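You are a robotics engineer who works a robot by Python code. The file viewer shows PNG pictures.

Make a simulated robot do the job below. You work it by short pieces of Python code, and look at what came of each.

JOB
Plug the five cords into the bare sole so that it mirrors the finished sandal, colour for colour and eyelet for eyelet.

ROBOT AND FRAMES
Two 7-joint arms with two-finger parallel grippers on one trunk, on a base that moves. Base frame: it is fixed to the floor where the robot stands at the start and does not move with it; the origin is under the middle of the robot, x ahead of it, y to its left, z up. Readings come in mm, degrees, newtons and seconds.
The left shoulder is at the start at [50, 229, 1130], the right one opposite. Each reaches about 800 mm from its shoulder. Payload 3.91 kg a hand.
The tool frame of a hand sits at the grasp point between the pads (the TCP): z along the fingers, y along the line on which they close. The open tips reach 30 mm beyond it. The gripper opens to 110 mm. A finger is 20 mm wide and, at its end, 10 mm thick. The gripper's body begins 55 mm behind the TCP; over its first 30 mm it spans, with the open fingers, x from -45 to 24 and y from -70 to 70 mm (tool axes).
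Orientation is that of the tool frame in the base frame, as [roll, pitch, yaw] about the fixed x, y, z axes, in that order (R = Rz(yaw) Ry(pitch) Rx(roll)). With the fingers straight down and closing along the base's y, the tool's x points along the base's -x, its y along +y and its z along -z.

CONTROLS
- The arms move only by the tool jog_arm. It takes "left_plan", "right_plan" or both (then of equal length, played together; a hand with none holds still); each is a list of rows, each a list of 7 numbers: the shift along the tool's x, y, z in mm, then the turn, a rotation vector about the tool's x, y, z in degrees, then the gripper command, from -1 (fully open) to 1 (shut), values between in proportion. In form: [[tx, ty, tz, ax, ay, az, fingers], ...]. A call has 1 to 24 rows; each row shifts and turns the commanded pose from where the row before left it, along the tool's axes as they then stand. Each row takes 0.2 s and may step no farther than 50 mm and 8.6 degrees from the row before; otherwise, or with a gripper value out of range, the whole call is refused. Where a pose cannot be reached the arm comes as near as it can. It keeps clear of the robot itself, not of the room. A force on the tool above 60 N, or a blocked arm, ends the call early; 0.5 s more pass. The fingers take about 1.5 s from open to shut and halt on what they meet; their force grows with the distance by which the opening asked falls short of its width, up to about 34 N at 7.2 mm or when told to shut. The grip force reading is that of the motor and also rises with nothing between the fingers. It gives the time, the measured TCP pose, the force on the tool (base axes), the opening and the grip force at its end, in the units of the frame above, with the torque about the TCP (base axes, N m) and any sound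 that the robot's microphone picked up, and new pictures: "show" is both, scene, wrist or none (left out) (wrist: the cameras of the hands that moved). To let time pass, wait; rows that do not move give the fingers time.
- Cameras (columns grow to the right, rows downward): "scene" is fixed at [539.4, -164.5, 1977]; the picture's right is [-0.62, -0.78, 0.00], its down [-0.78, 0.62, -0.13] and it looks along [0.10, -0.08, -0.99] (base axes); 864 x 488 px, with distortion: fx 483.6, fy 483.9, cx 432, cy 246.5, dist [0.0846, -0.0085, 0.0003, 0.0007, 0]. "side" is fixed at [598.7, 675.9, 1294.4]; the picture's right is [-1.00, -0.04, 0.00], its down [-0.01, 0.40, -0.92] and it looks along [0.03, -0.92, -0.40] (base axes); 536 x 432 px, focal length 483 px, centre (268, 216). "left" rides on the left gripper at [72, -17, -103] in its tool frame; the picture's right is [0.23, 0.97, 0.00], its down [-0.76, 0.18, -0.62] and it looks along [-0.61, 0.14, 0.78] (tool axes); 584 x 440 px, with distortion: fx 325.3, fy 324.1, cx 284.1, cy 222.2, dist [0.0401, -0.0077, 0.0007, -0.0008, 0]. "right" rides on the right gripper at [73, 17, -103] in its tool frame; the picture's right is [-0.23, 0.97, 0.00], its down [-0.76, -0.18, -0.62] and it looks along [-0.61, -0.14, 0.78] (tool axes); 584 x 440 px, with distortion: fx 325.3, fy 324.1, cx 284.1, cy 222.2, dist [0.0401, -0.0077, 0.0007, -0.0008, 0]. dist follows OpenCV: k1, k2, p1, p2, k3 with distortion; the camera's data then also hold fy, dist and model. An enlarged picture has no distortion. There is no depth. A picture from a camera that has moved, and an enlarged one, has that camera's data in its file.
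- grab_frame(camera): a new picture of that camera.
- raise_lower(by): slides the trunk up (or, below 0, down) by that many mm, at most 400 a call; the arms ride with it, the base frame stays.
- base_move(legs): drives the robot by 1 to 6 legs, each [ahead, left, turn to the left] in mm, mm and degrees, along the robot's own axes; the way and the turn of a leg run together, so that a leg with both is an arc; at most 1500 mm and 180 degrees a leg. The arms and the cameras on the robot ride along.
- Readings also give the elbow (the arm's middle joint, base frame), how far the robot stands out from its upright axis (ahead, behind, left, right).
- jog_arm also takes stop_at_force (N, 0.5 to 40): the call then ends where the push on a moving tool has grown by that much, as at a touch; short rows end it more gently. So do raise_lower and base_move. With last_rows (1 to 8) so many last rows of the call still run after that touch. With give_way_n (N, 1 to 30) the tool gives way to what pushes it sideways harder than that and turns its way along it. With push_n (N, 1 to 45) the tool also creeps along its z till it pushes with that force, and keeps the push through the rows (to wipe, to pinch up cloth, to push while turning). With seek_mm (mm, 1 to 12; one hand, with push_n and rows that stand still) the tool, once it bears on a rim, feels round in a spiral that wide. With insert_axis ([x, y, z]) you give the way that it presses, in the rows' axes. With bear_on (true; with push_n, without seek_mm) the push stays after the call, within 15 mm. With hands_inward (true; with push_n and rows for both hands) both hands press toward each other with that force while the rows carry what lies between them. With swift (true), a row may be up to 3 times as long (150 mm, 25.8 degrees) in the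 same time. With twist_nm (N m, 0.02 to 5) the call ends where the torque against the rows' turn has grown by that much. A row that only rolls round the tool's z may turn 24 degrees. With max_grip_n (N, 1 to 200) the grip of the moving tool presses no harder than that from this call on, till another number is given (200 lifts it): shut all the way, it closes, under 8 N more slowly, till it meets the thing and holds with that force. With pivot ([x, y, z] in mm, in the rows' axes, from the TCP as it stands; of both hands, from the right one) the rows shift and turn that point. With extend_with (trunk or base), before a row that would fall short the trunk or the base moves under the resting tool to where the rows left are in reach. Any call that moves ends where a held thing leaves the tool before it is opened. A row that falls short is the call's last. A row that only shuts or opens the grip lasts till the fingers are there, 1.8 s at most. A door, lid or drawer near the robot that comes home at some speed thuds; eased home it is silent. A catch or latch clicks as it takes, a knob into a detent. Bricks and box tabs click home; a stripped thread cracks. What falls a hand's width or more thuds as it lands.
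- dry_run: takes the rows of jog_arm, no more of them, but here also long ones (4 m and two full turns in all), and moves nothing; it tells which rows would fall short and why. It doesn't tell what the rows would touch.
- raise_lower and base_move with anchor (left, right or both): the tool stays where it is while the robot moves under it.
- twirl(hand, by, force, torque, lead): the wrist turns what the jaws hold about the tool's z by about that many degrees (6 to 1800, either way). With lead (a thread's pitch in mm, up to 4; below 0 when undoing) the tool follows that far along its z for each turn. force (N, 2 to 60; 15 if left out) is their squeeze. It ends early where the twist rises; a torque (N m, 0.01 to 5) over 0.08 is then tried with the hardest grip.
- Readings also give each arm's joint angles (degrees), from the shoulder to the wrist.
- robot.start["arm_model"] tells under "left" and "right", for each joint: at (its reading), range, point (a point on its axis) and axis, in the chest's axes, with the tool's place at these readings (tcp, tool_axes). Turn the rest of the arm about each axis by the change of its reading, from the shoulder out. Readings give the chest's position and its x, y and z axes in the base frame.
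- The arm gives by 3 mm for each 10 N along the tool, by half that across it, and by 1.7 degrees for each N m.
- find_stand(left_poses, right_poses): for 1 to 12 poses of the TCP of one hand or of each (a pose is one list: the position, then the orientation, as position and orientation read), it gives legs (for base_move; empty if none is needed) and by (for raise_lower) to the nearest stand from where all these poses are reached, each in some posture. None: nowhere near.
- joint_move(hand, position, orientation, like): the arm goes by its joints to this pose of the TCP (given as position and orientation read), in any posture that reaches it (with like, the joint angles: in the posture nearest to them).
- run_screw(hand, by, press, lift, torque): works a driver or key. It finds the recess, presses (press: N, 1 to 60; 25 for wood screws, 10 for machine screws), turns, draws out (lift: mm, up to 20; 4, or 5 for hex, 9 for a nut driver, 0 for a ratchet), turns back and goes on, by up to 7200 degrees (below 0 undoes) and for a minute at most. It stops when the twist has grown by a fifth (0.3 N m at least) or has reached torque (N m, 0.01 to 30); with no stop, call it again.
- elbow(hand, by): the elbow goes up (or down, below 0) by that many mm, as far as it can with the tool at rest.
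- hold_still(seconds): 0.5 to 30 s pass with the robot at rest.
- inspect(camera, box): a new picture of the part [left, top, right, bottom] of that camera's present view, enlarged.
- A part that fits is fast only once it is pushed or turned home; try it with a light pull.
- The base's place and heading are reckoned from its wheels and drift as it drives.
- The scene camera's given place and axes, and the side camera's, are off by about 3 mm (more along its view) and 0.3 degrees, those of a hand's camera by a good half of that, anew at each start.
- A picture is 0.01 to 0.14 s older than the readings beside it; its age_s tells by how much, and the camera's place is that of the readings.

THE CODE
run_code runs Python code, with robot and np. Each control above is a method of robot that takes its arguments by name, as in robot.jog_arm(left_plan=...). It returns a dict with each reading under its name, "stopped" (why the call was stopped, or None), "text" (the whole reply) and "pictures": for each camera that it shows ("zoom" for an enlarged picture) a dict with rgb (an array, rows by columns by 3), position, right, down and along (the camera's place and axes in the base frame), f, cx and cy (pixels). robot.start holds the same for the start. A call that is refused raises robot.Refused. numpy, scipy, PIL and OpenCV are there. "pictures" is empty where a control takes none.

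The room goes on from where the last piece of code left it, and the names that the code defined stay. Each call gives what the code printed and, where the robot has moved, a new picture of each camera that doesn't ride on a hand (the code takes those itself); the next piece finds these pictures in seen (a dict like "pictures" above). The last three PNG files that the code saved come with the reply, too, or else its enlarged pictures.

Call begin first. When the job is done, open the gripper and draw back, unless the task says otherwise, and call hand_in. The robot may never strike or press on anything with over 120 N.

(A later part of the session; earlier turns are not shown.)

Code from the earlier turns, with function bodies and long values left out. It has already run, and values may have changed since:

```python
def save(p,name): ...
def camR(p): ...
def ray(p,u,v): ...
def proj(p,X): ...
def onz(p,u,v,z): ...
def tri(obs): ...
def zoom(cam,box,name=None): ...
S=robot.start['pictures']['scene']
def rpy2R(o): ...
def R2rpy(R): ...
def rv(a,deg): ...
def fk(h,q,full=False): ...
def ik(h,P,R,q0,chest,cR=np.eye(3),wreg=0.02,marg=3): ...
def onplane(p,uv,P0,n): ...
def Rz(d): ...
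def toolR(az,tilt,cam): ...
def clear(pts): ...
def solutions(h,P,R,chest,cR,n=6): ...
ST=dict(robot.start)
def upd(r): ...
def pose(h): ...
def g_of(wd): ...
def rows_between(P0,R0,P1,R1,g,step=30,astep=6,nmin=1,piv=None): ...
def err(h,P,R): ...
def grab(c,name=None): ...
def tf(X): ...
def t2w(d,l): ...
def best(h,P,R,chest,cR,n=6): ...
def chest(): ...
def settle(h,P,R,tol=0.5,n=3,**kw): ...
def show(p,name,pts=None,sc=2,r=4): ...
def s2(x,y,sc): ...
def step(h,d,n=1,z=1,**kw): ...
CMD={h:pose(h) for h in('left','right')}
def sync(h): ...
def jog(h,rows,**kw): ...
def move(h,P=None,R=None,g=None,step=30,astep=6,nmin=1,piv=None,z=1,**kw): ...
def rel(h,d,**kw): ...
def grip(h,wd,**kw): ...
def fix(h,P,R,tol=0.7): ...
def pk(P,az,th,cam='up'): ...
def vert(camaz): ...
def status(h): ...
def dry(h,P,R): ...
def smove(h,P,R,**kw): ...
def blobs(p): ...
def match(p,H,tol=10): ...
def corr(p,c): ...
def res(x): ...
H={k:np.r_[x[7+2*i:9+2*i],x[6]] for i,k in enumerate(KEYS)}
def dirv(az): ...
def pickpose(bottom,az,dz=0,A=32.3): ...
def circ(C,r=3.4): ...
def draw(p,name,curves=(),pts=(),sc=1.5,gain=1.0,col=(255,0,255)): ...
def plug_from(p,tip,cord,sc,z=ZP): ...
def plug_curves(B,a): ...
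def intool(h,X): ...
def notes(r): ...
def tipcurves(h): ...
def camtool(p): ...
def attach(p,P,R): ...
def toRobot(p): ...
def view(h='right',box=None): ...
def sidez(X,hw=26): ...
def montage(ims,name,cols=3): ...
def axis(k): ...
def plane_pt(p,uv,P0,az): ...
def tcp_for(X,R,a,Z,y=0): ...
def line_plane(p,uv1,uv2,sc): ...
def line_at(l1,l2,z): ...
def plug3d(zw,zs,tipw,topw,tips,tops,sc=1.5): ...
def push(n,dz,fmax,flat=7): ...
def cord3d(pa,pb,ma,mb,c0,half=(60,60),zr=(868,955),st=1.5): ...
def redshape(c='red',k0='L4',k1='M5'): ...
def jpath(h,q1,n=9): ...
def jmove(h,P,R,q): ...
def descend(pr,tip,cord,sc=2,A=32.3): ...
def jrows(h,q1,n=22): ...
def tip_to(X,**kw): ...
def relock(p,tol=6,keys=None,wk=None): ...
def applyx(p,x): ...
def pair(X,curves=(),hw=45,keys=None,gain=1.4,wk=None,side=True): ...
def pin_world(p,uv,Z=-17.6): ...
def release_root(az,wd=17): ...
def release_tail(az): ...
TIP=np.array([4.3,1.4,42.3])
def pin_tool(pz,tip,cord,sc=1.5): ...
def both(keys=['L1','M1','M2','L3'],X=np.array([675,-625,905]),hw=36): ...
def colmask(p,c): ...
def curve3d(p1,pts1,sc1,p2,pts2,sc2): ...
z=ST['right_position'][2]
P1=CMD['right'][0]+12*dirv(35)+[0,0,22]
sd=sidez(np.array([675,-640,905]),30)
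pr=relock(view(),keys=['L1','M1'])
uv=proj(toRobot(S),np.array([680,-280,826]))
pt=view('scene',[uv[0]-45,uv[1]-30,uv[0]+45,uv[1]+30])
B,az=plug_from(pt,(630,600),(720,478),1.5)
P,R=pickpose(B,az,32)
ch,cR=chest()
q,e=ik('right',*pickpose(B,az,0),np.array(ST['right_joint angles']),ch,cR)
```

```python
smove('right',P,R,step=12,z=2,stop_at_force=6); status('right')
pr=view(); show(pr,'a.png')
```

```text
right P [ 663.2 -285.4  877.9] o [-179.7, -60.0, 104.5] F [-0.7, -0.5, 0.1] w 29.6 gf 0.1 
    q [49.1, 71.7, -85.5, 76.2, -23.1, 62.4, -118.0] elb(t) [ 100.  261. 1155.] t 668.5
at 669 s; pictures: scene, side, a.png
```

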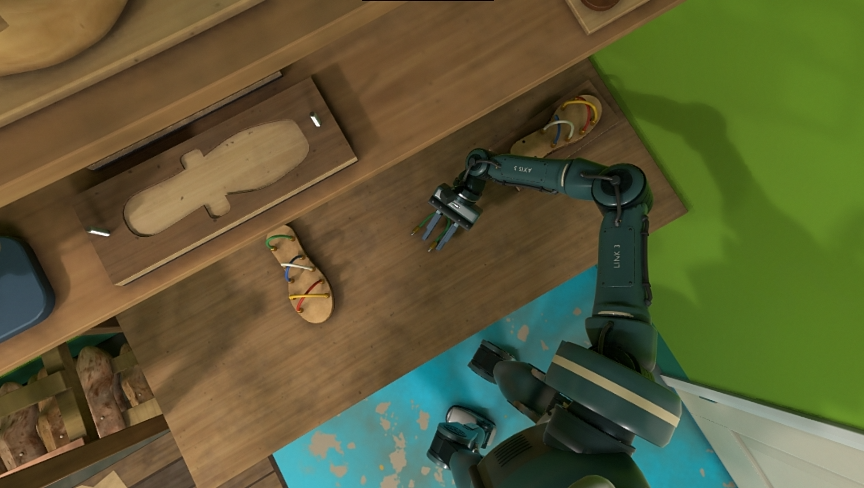

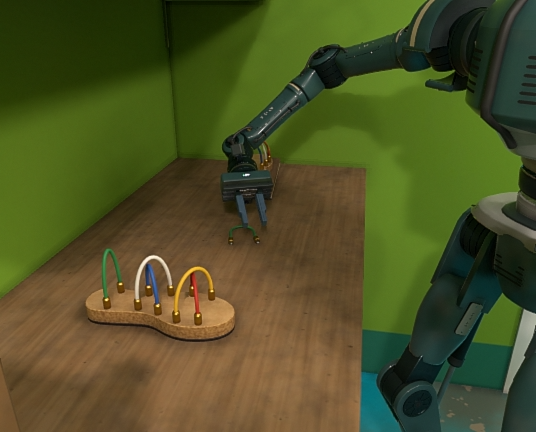

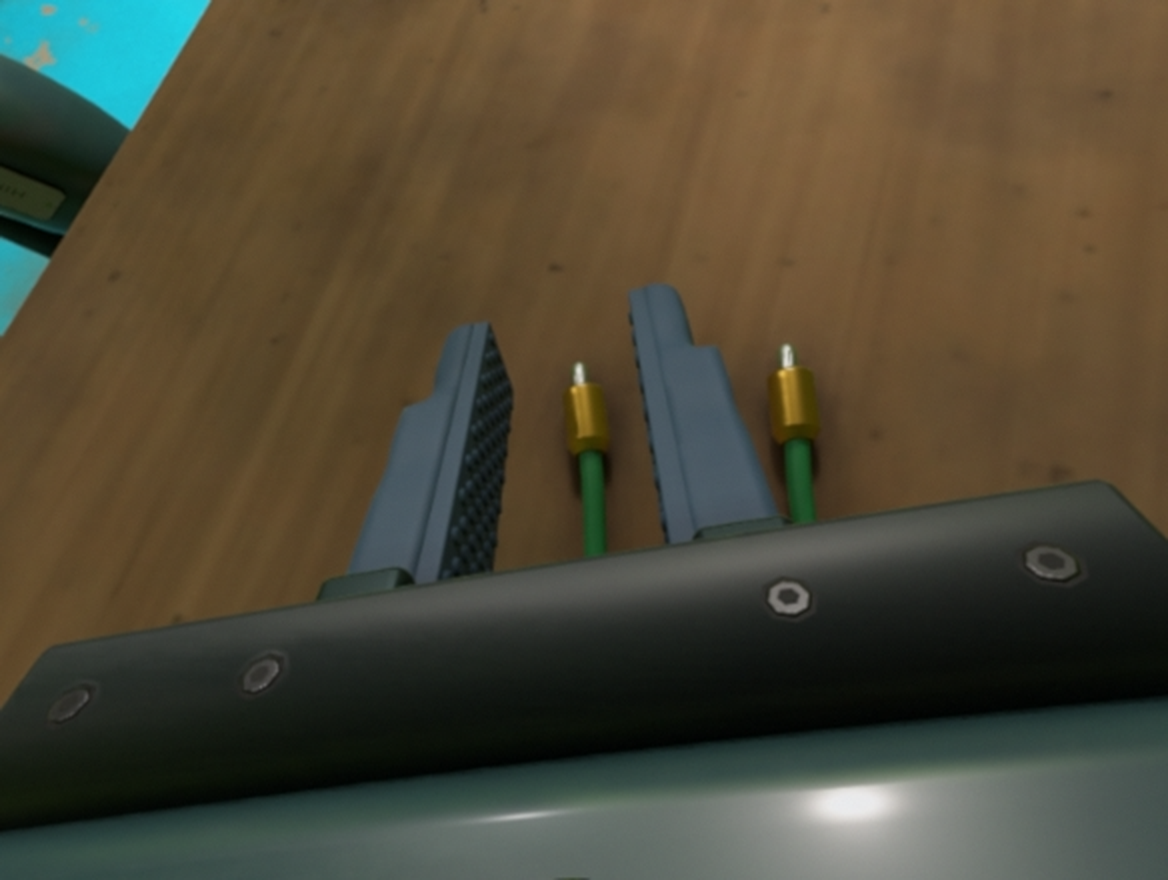

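```python
B,az,pz=descend(pr,(578,362),(592,452),A=31.5)
print(CMD['right'][0])
```

```text
[ 649.91 -259.72  825.8 ] 105.4291647588009
  >> stopped in row 8 (right hand): touch
right P [ 661.1 -288.2  844.2] o [-179.8, -60.0, 104.9] F [-0.7, -0.4, 0.4] w 29.6 gf 0.0 
    q [45.6, 67.2, -85.2, 69.4, -22.0, 63.8, -122.6] elb(t) [ 103.  276. 1132.] t 672.2
[ 661.1 -288.2  844.2]
at 672 s; pictures: scene, side, a.png
```

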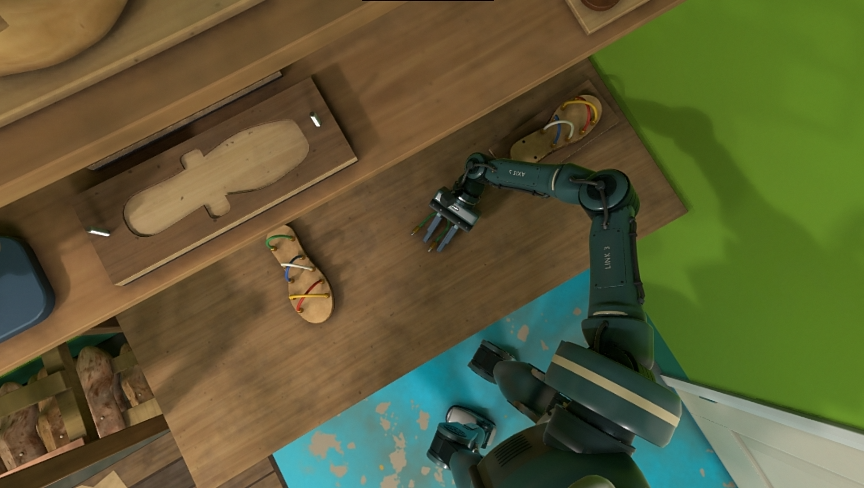

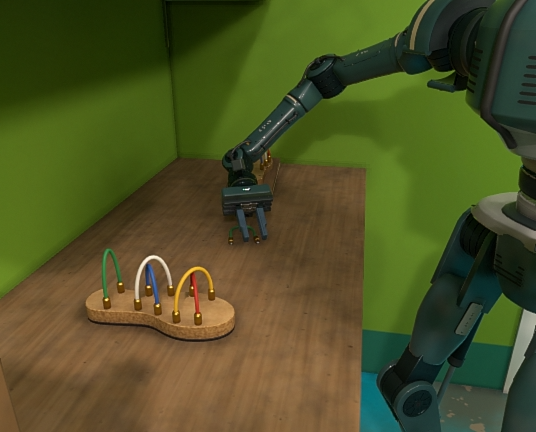

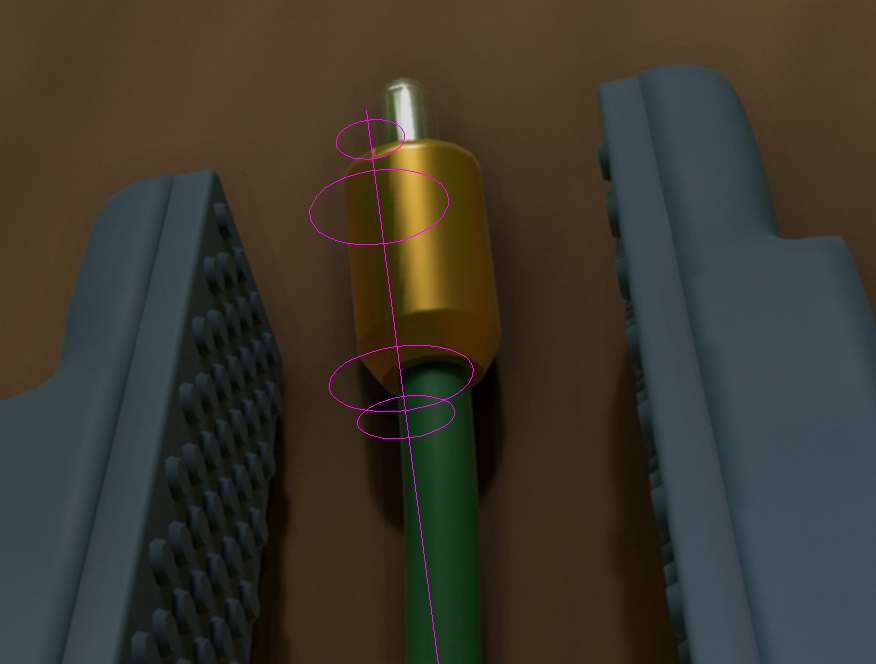

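```python
rel('right',[0,0,0.3]); grip('right',0); status('right')
rel('right',[0,0,30],step=6,z=2); status('right')
pz=attach(view('right',[220,130,350,250]),*CMD['right']); show(pz,'c.png',sc=1.2)
smove('right',[660,-295,965],CMD['right'][1],step=10,z=1); status('right')
smove('right',[655,-330,1020],toolR(az+180,25,'up'),step=15,astep=5,z=0); status('right')
smove('right',[655,-390,1025],toolR(98,10,'down'),step=15,astep=5,z=0); status('right')
Rins=toolR(90,30,'down')
smove('right',[660,-480,1025],Rins,step=12,astep=5,z=3); status('right'); print(CMD['right'][0])
robot.hold_still(seconds=1.0)
pr=relock(view(),keys=['L1','M1']); show(pr,'a.png',sc=2)
sd=sidez(CMD['right'][0]+[0,0,-75],55); show(sd,'b.png',sc=1.5)
```

```text
right P [ 660.8 -287.3  844.7] o [-179.8, -60.0, 104.9] F [0.4, -0.7, 0.1] w 10.1 gf 33.7 
    q [45.7, 67.4, -85.2, 69.7, -22.1, 63.7, -122.4] elb(t) [ 107.  279. 1133.] t 673.6
right P [ 661.  -288.4  874.9] o [-179.7, -60.0, 104.9] F [0.2, -0.3, 0.1] w 10.1 gf 34.0 
    q [47.9, 71.3, -84.4, 75.4, -23.6, 63.2, -118.4] elb(t) [  98.  261. 1149.] t 675.1
right P [ 660.  -295.9  964.5] o [-179.8, -60.0, 105.0] F [0.1, -0.7, 0.3] w 10.1 gf 34.1 
    q [54.2, 81.1, -80.0, 86.9, -27.5, 66.0, -106.8] elb(t) [  78.  231. 1191.] t 677.8
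right P [ 655.7 -330.9 1019. ] o [179.8, -24.9, 105.5] F [0.3, 0.4, -0.5] w 10.2 gf 33.9 
    q [66.2, 88.3, -72.1, 105.5, -69.0, 74.6, -69.5] elb(t) [  62.  215. 1222.] t 680.0
right P [ 655.  -390.1 1025.4] o [-179.9, 9.7, 98.3] F [0.9, 0.0, -0.5] w 10.2 gf 34.4 
    q [68.0, 85.8, -69.9, 114.1, -99.4, 95.6, -47.4] elb(t) [  69.  221. 1218.] t 682.4
right P [ 659.2 -479.  1024.8] o [-180.0, 30.0, 90.4] F [0.4, -1.1, 0.0] w 10.2 gf 33.3 
    q [64.9, 87.9, -71.5, 110.7, -114.5, 105.5, -46.4] elb(t) [  62.  212. 1221.] t 685.1
[ 660. -480. 1025.]
  relock ['L1', 'M1'] [-0.47  1.1   0.15  0.06  0.05 -0.  ] res 2.1
at 686 s; pictures: scene, side, c.png, a.png, b.png
```

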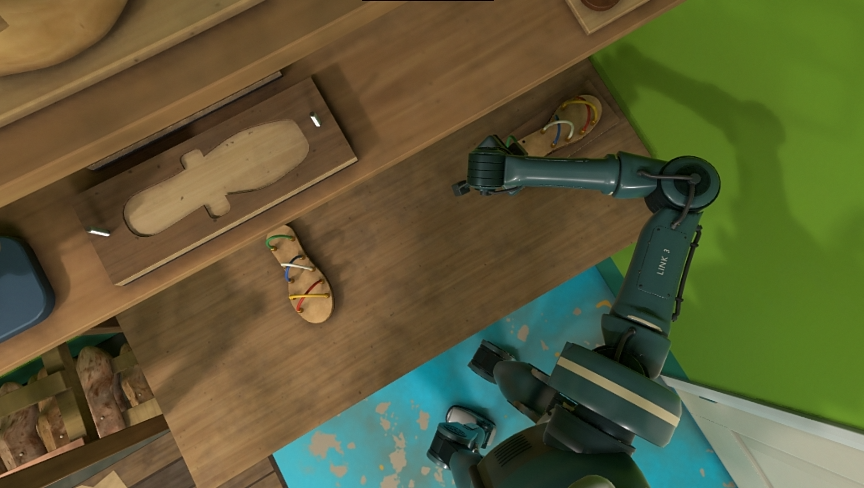

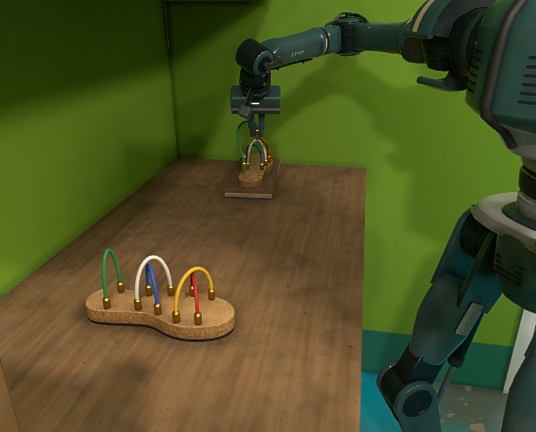

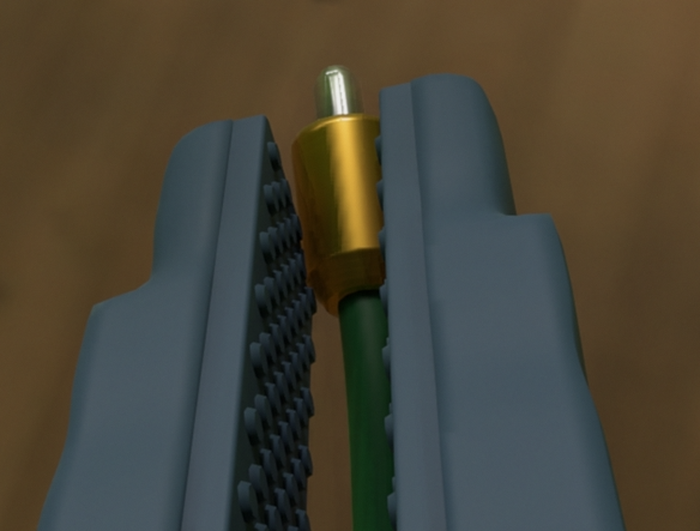

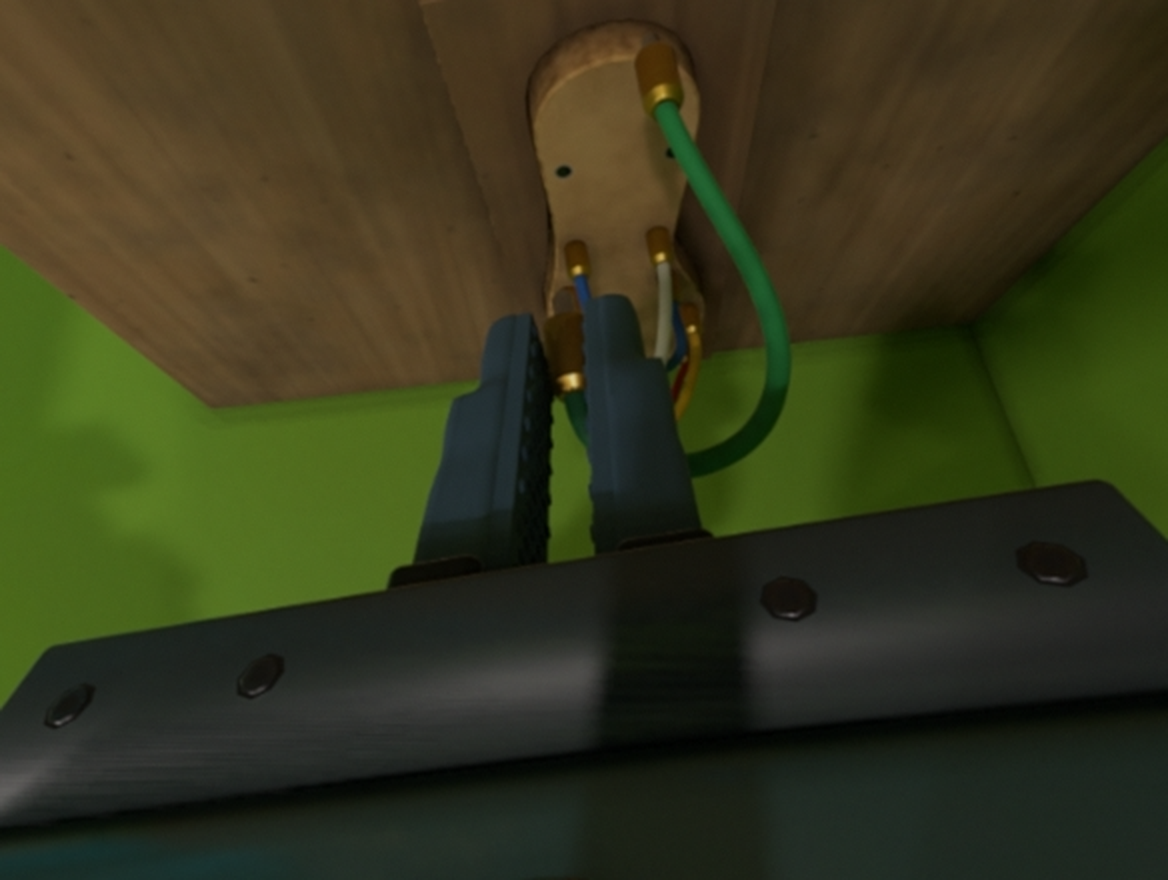

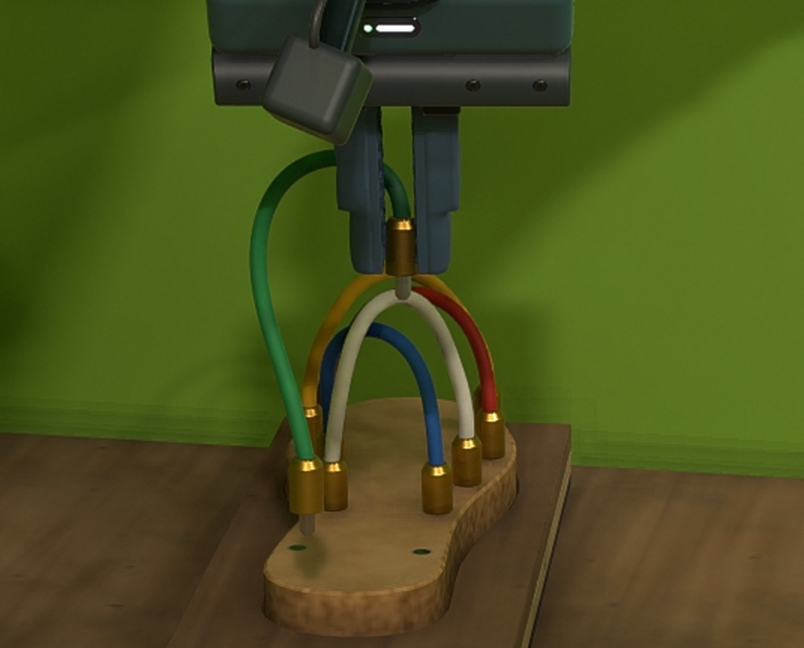

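```python
Xp=tri([(pr,*s2(666,106,2)),(sd,*s2(304,461,1.5))]); Xr=tri([(pr,*s2(565,290,2)),(sd,*s2(404,298,1.5))]); print(Xp,Xr)
P0,R0=CMD['right']; rt=P0+R0@TIP; print('root tip',rt); off=Xp[0]-[0,0,28.5]-rt; print(off)
T0=np.array([704.5,-594,864.])
Pt=T0-off+[0,0,12]; print(Pt)
smove('right',Pt+[0,30,10]-Rins@TIP,Rins,step=8,z=0)
smove('right',Pt-Rins@TIP,Rins,step=4,z=3); status('right')
robot.hold_still(seconds=1.0)
pr=relock(view(),keys=['L1','M1']); show(pr,'a.png',pts=[T0]+[H[k] for k in ['L1','M1']],sc=2)
sd=sidez(np.array([685,-590,905]),42); show(sd,'b.png',pts=[T0],sc=1.5)
```

```text
(array([ 695.84, -506.06,  922.17]), [0.08, 0.08]) (array([ 660.89, -496.3 ,  982.67]), [0.85, 0.85])
root tip [ 661.4  -497.43  986.22]
[ 34.44  -8.63 -92.54]
[ 670.06 -585.37  968.54]
right P [ 669.2 -568.5 1005.7] o [180.0, 30.0, 90.5] F [0.0, -0.1, -0.9] w 10.2 gf 33.4 
    q [60.7, 95.5, -73.6, 101.6, -115.8, 92.4, -58.5] elb(t) [  32.  196. 1238.] t 691.0
no holes
at 692 s; pictures: scene, side, a.png, b.png
```

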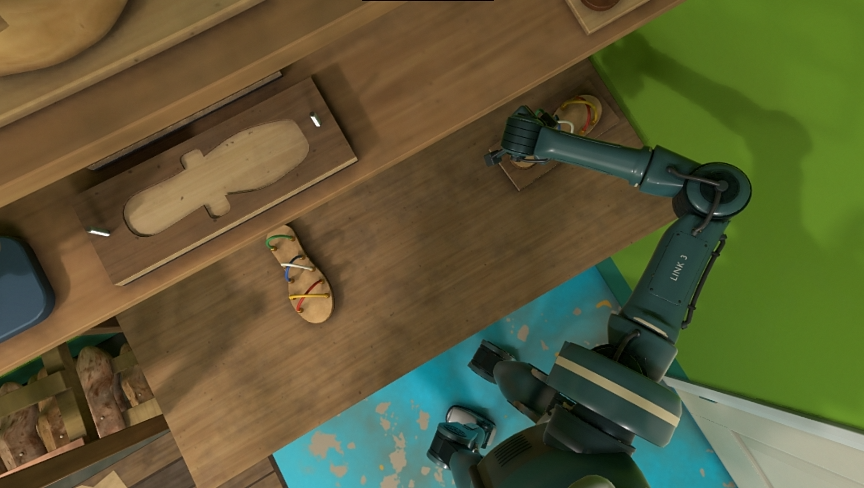

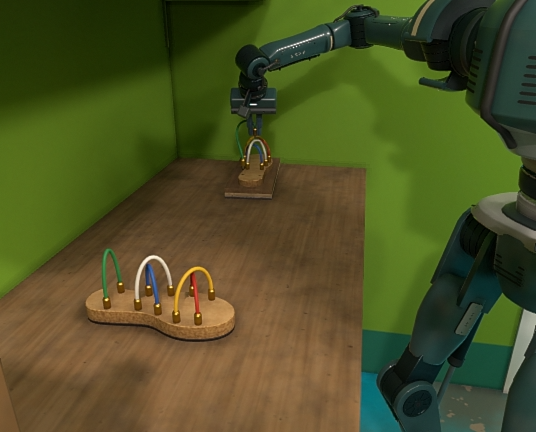

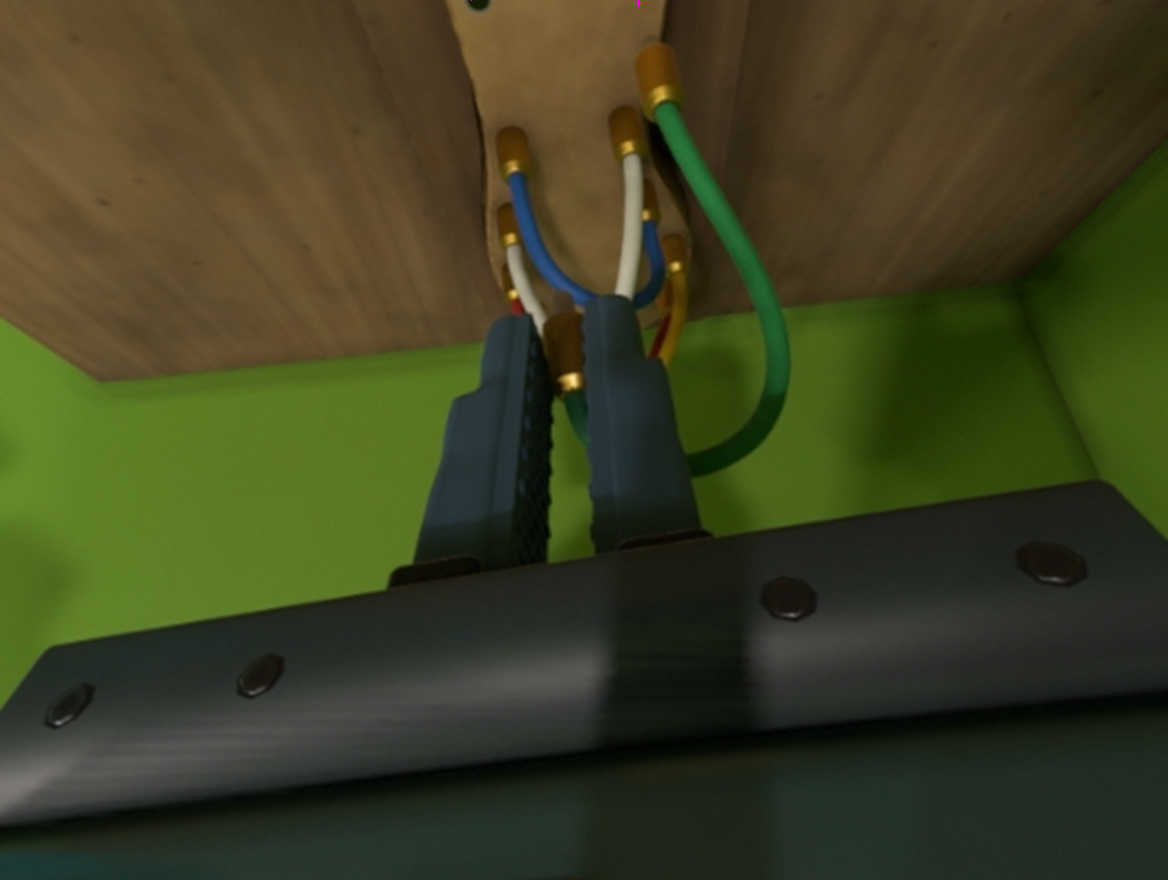

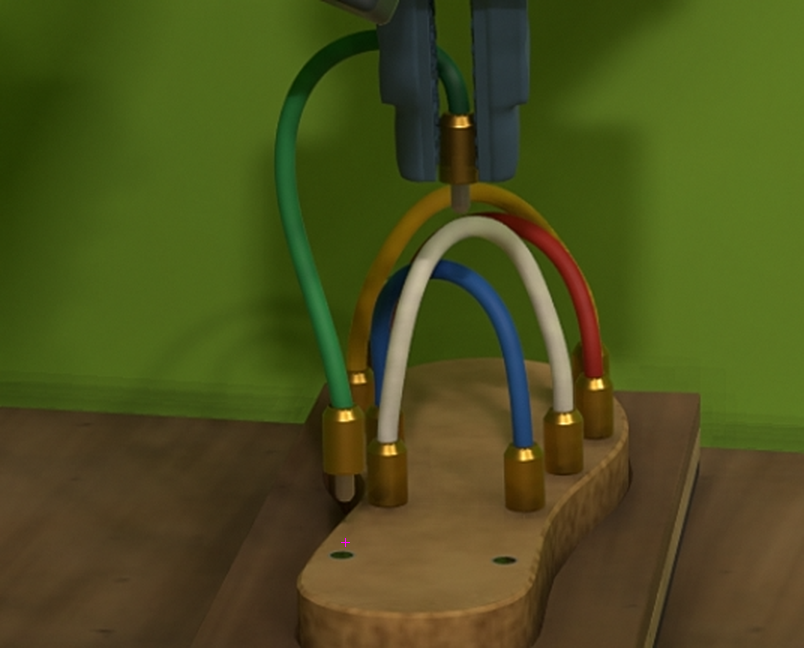

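```python
tip_to([670,-585.4,955],step=3,z=1)
tip_to([659,-584,946],step=3,z=0)
tip_to([648,-582,928],step=3,z=0)
tip_to([646,-580,905],step=3,z=3); status('right')
pr,sd=both(keys=['L1','M1'],X=np.array([680,-585,900]))
```

```text
right P [ 645.3 -564.4  941.7] o [-180.0, 29.8, 90.4] F [0.2, 0.3, 0.2] w 10.2 gf 33.9 
    q [54.4, 95.2, -79.6, 103.9, -118.4, 82.8, -50.5] elb(t) [  33.  194. 1233.] t 699.7
  relock ['L1', 'M1'] [-0.17  0.77 -0.59  0.06  0.04  0.03] res 0.6
at 700 s; pictures: scene, side, a.png, b.png
```

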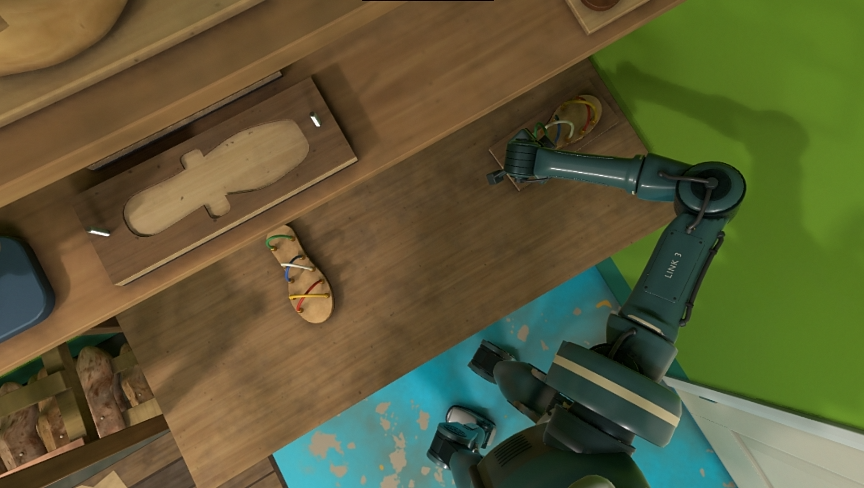

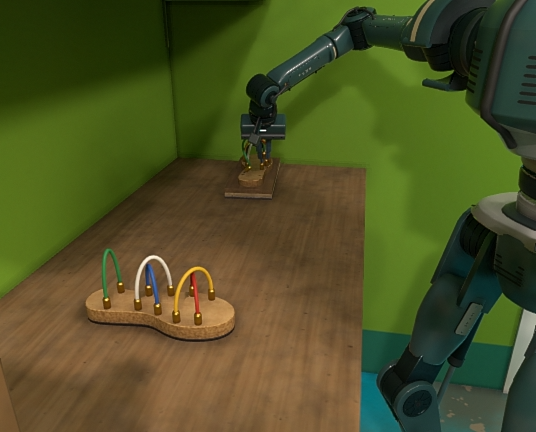

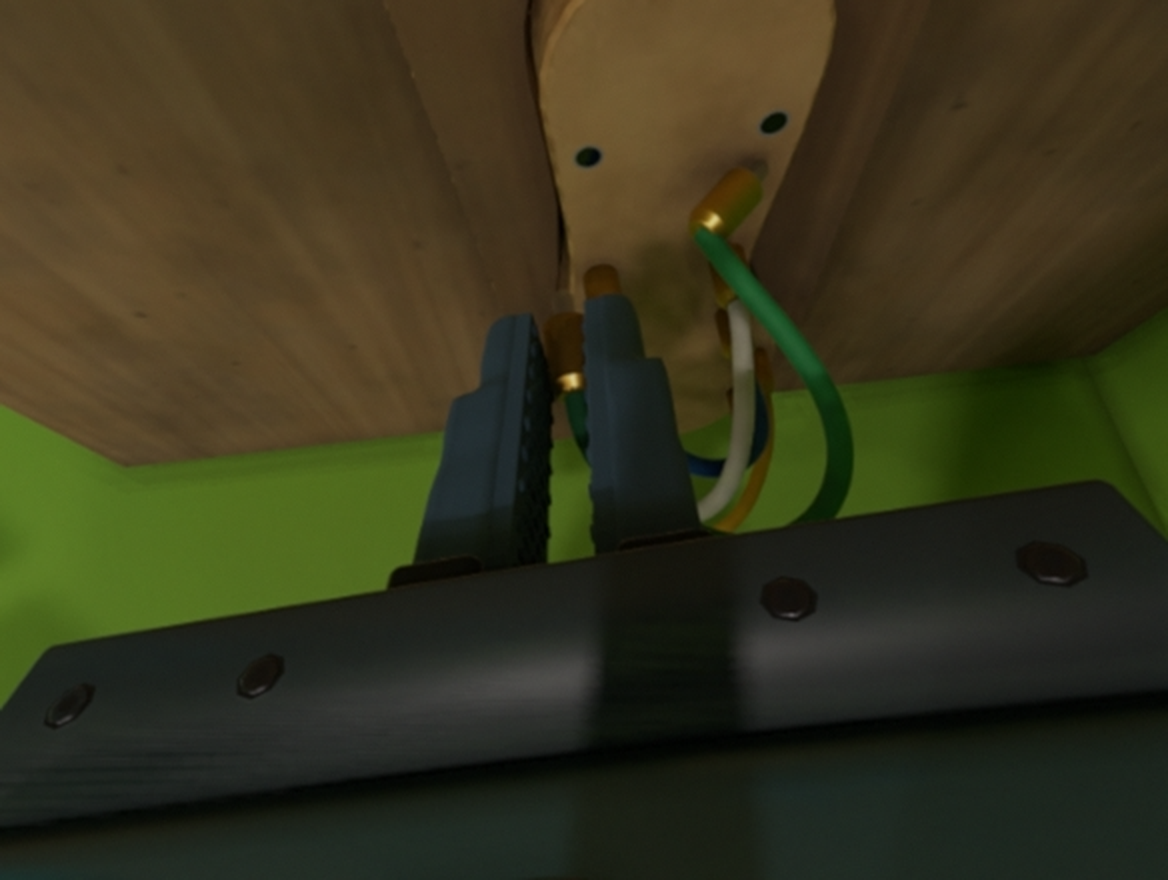

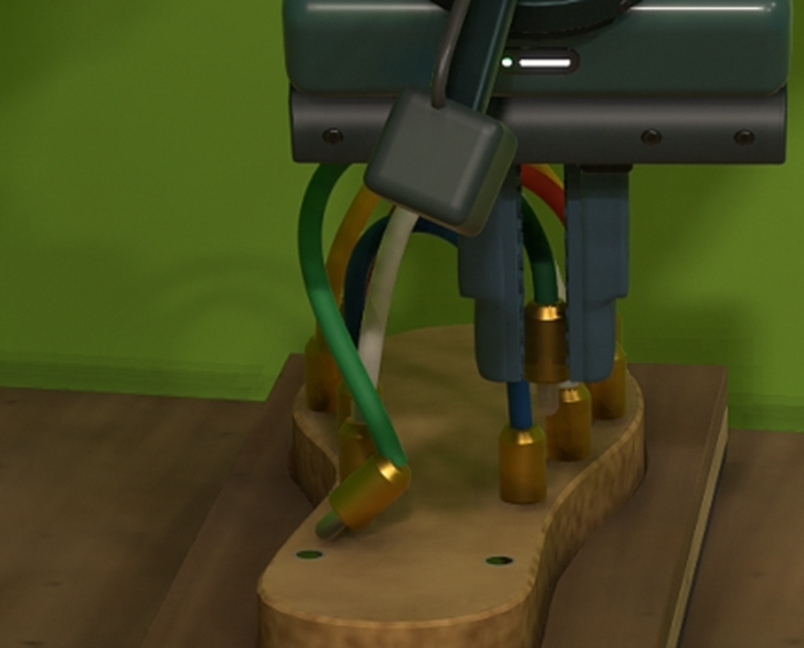

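```python
tip_to([646,-579.5,880],step=3,z=2); status('right')
pr,sd=both(keys=['L1','M1'],X=np.array([680,-585,900]))
```

```text
right P [ 644.2 -563.1  918. ] o [-180.0, 29.8, 90.4] F [-0.3, -0.7, -0.3] w 10.2 gf 33.9 
    q [52.2, 93.1, -81.3, 102.2, -119.7, 79.8, -48.3] elb(t) [  40.  199. 1228.] t 702.0
  relock ['L1', 'M1'] [-0.98  0.6   0.2   0.01  0.06 -0.  ] res 0.7
at 702 s; pictures: scene, side, a.png, b.png
```

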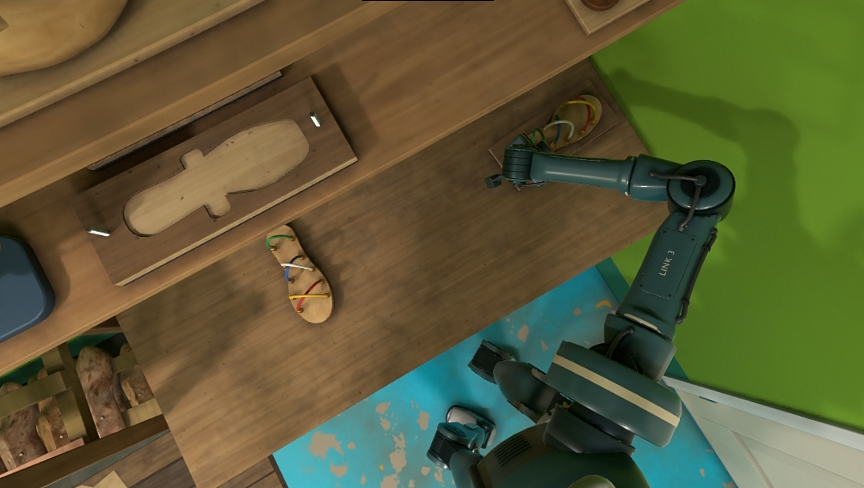

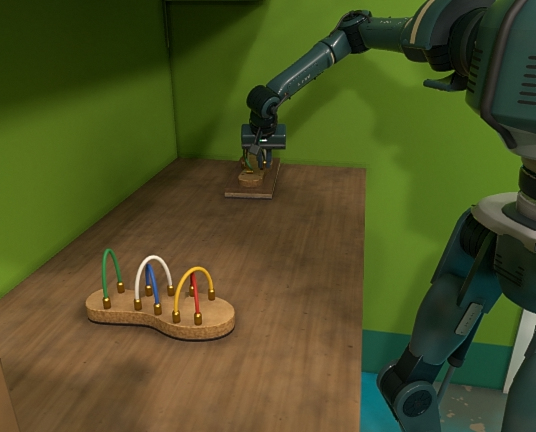

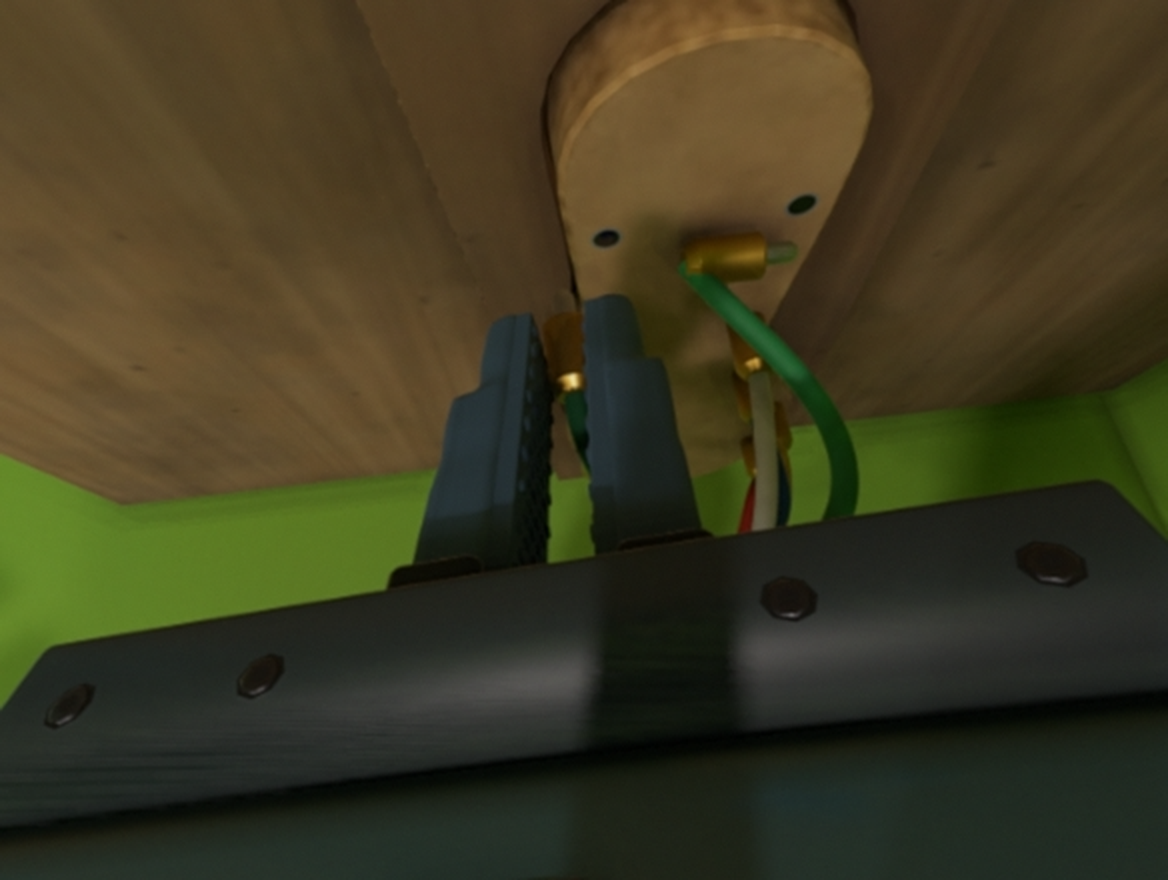

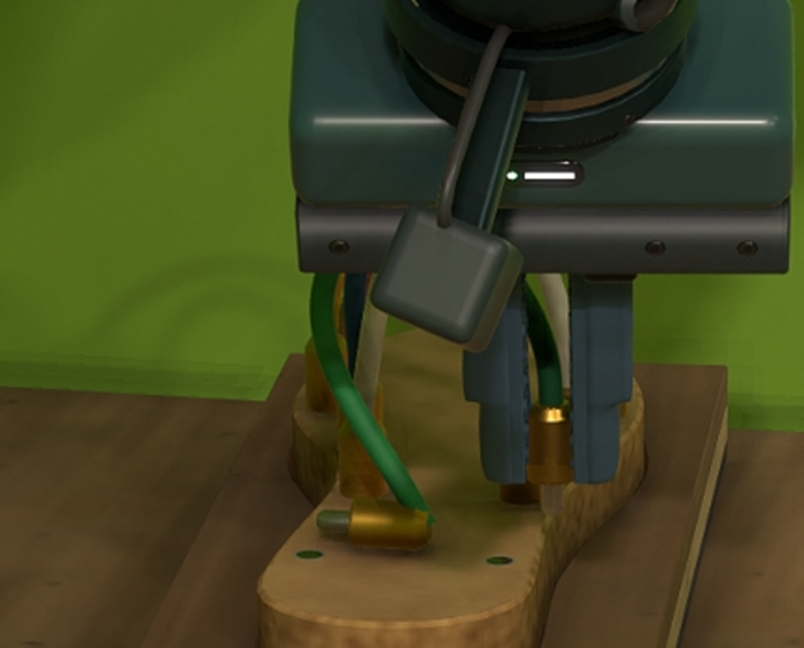

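```python
tip_to(H['L1']+[1,0,11],step=2,z=3); status('right')
pw,zw,zs=pair(H['L1']+[0,0,10],curves=axis('L1'),keys=['L1','M1'],wk='L1')
```

```text
right P [ 657.2 -563.2  912.6] o [-180.0, 29.8, 90.4] F [-0.1, -0.2, 0.3] w 10.2 gf 34.3 
    q [52.3, 90.8, -80.8, 98.8, -119.8, 79.7, -49.6] elb(t) [  47.  202. 1221.] t 704.1
  relock ['L1', 'M1'] [-0.95  0.68 -0.02  0.02  0.07 -0.01] res 0.7
at 704 s; pictures: scene, side, a.png, b.png
```

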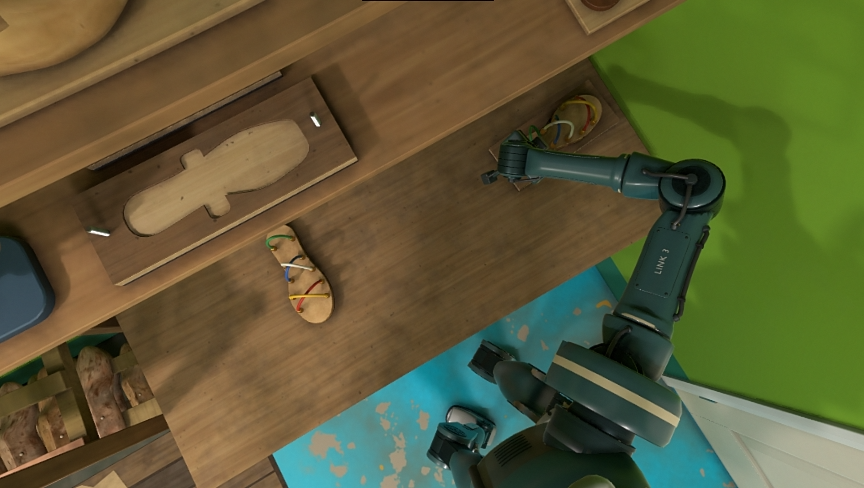

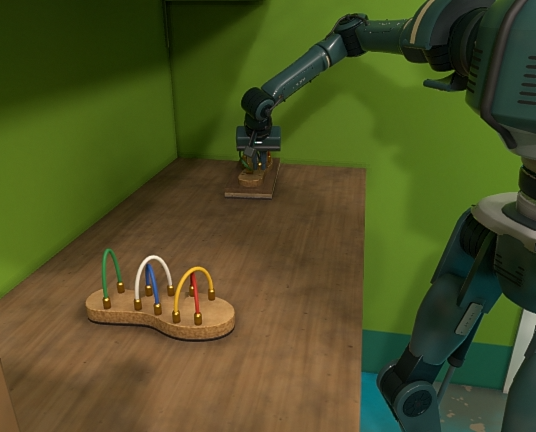

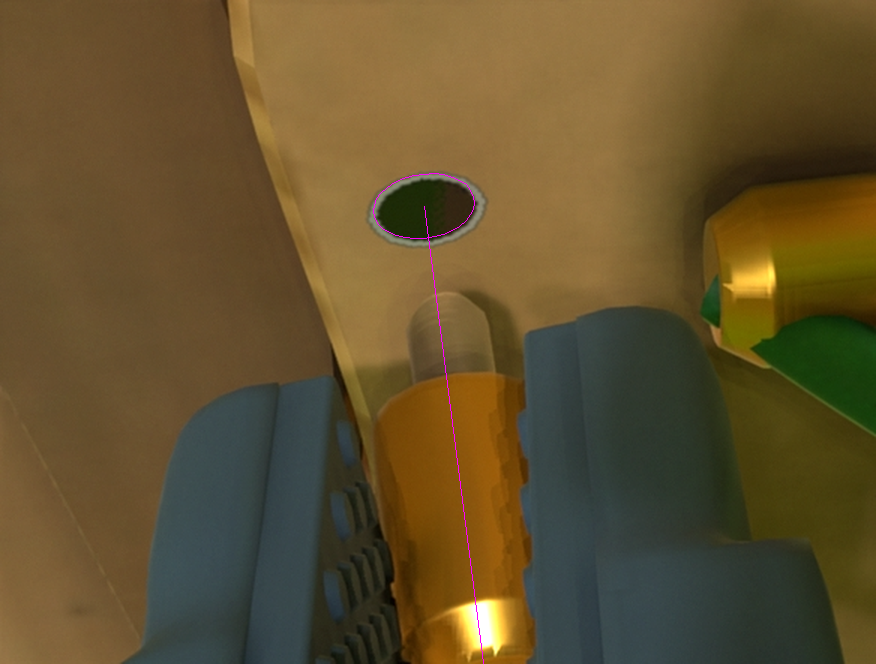

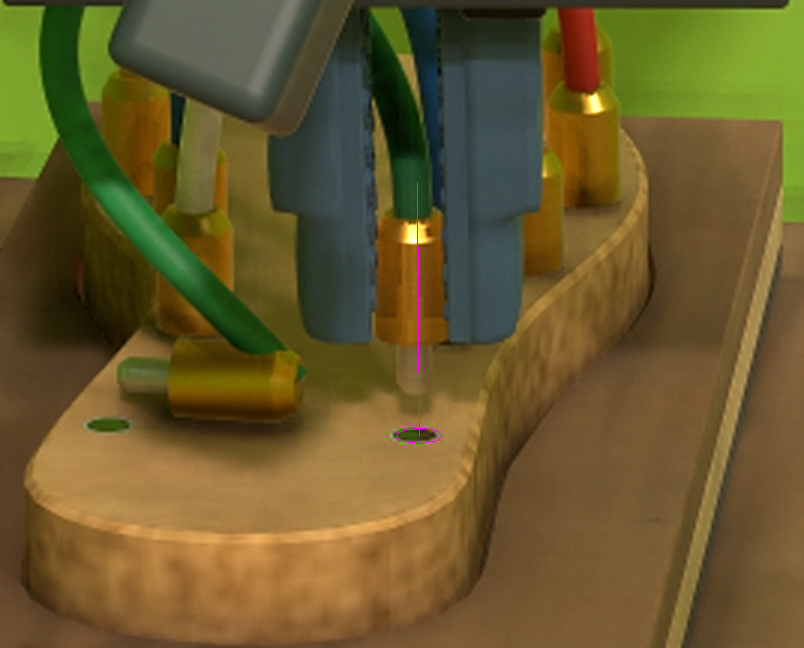

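```python
X=tri([(zw,*s2(450-2,332-2,1.5)),(zs,*s2(413.5+3,379,1.5))]); print(X, X[0]-H['L1'])
X2=tri([(zw,*s2(455-2,420-2,1.5)),(zs,*s2(412+3,336,1.5))]); print(X2, X2[0]-H['L1'])
```

```text
(array([ 657.75, -581.22,  872.48]), [0.1, 0.1]) [ 0.35 -2.02  8.49]
(array([ 657.67, -580.05,  879.83]), [0.35, 0.35]) [ 0.27 -0.86 15.84]
at 704 s; pictures: none, as the robot has not moved
```

```python
uv=proj(pw,H['L1']+[0,0,24]); zw2=applyx(view('right',[uv[0]-72,uv[1]-54,uv[0]+72,uv[1]+54]),pw['x'])
Bc=H['L1']+[0.4,-1.5,16]
draw(zw2,'a.png',plug_curves(Bc,[0,0,-1]),sc=2,gain=1.4); draw(zs,'b.png',plug_curves(Bc,[0,0,-1]),sc=1.5,gain=1.4)
```

```text
at 704 s; pictures: a.png, b.png
```

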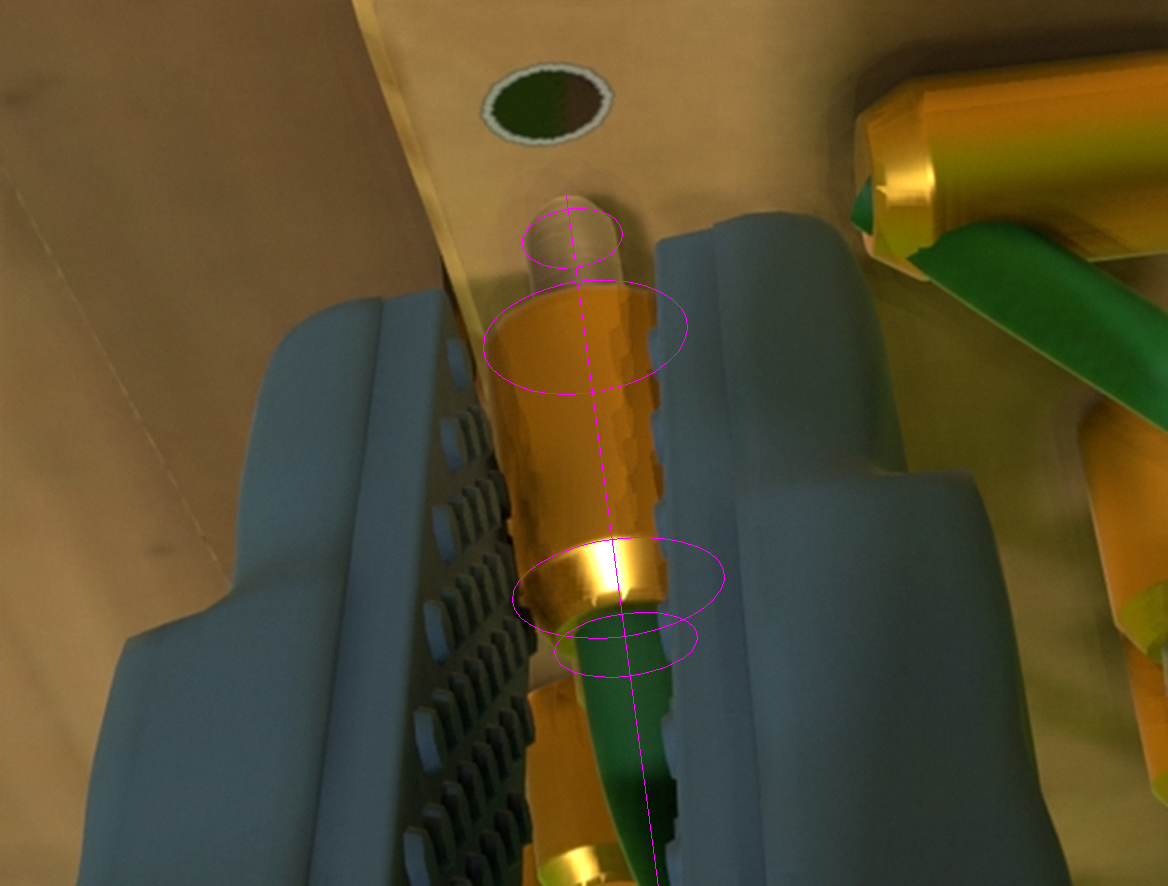

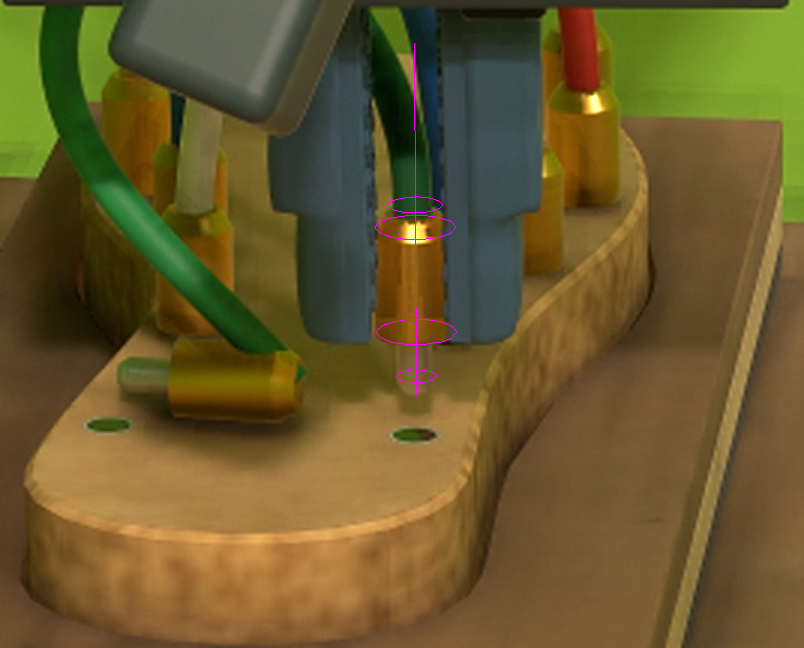

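```python
rel('right',[-0.4,1.5,-3],step=1,z=2)
push(6,2,4.5)
pw,zw,zs=pair(H['L1']+[0,0,10],curves=axis('L1'),keys=['M1'])
```

```text
0 cmd z 908.8 [656.4, -561.7, 907.6] [-0.4, 0.2, 0.2] w 10.2
1 cmd z 906.8 [657.1, -561.2, 906.5] [0.5, -0.1, 0.5] w 10.2
2 cmd z 904.8 [656.6, -562.2, 906.0] [2.0, 1.0, 2.4] w 10.2
3 cmd z 902.8 [656.4, -561.6, 903.1] [1.7, 0.9, 4.8] w 10.2
no holes
at 709 s; pictures: scene, side, a.png, b.png
```

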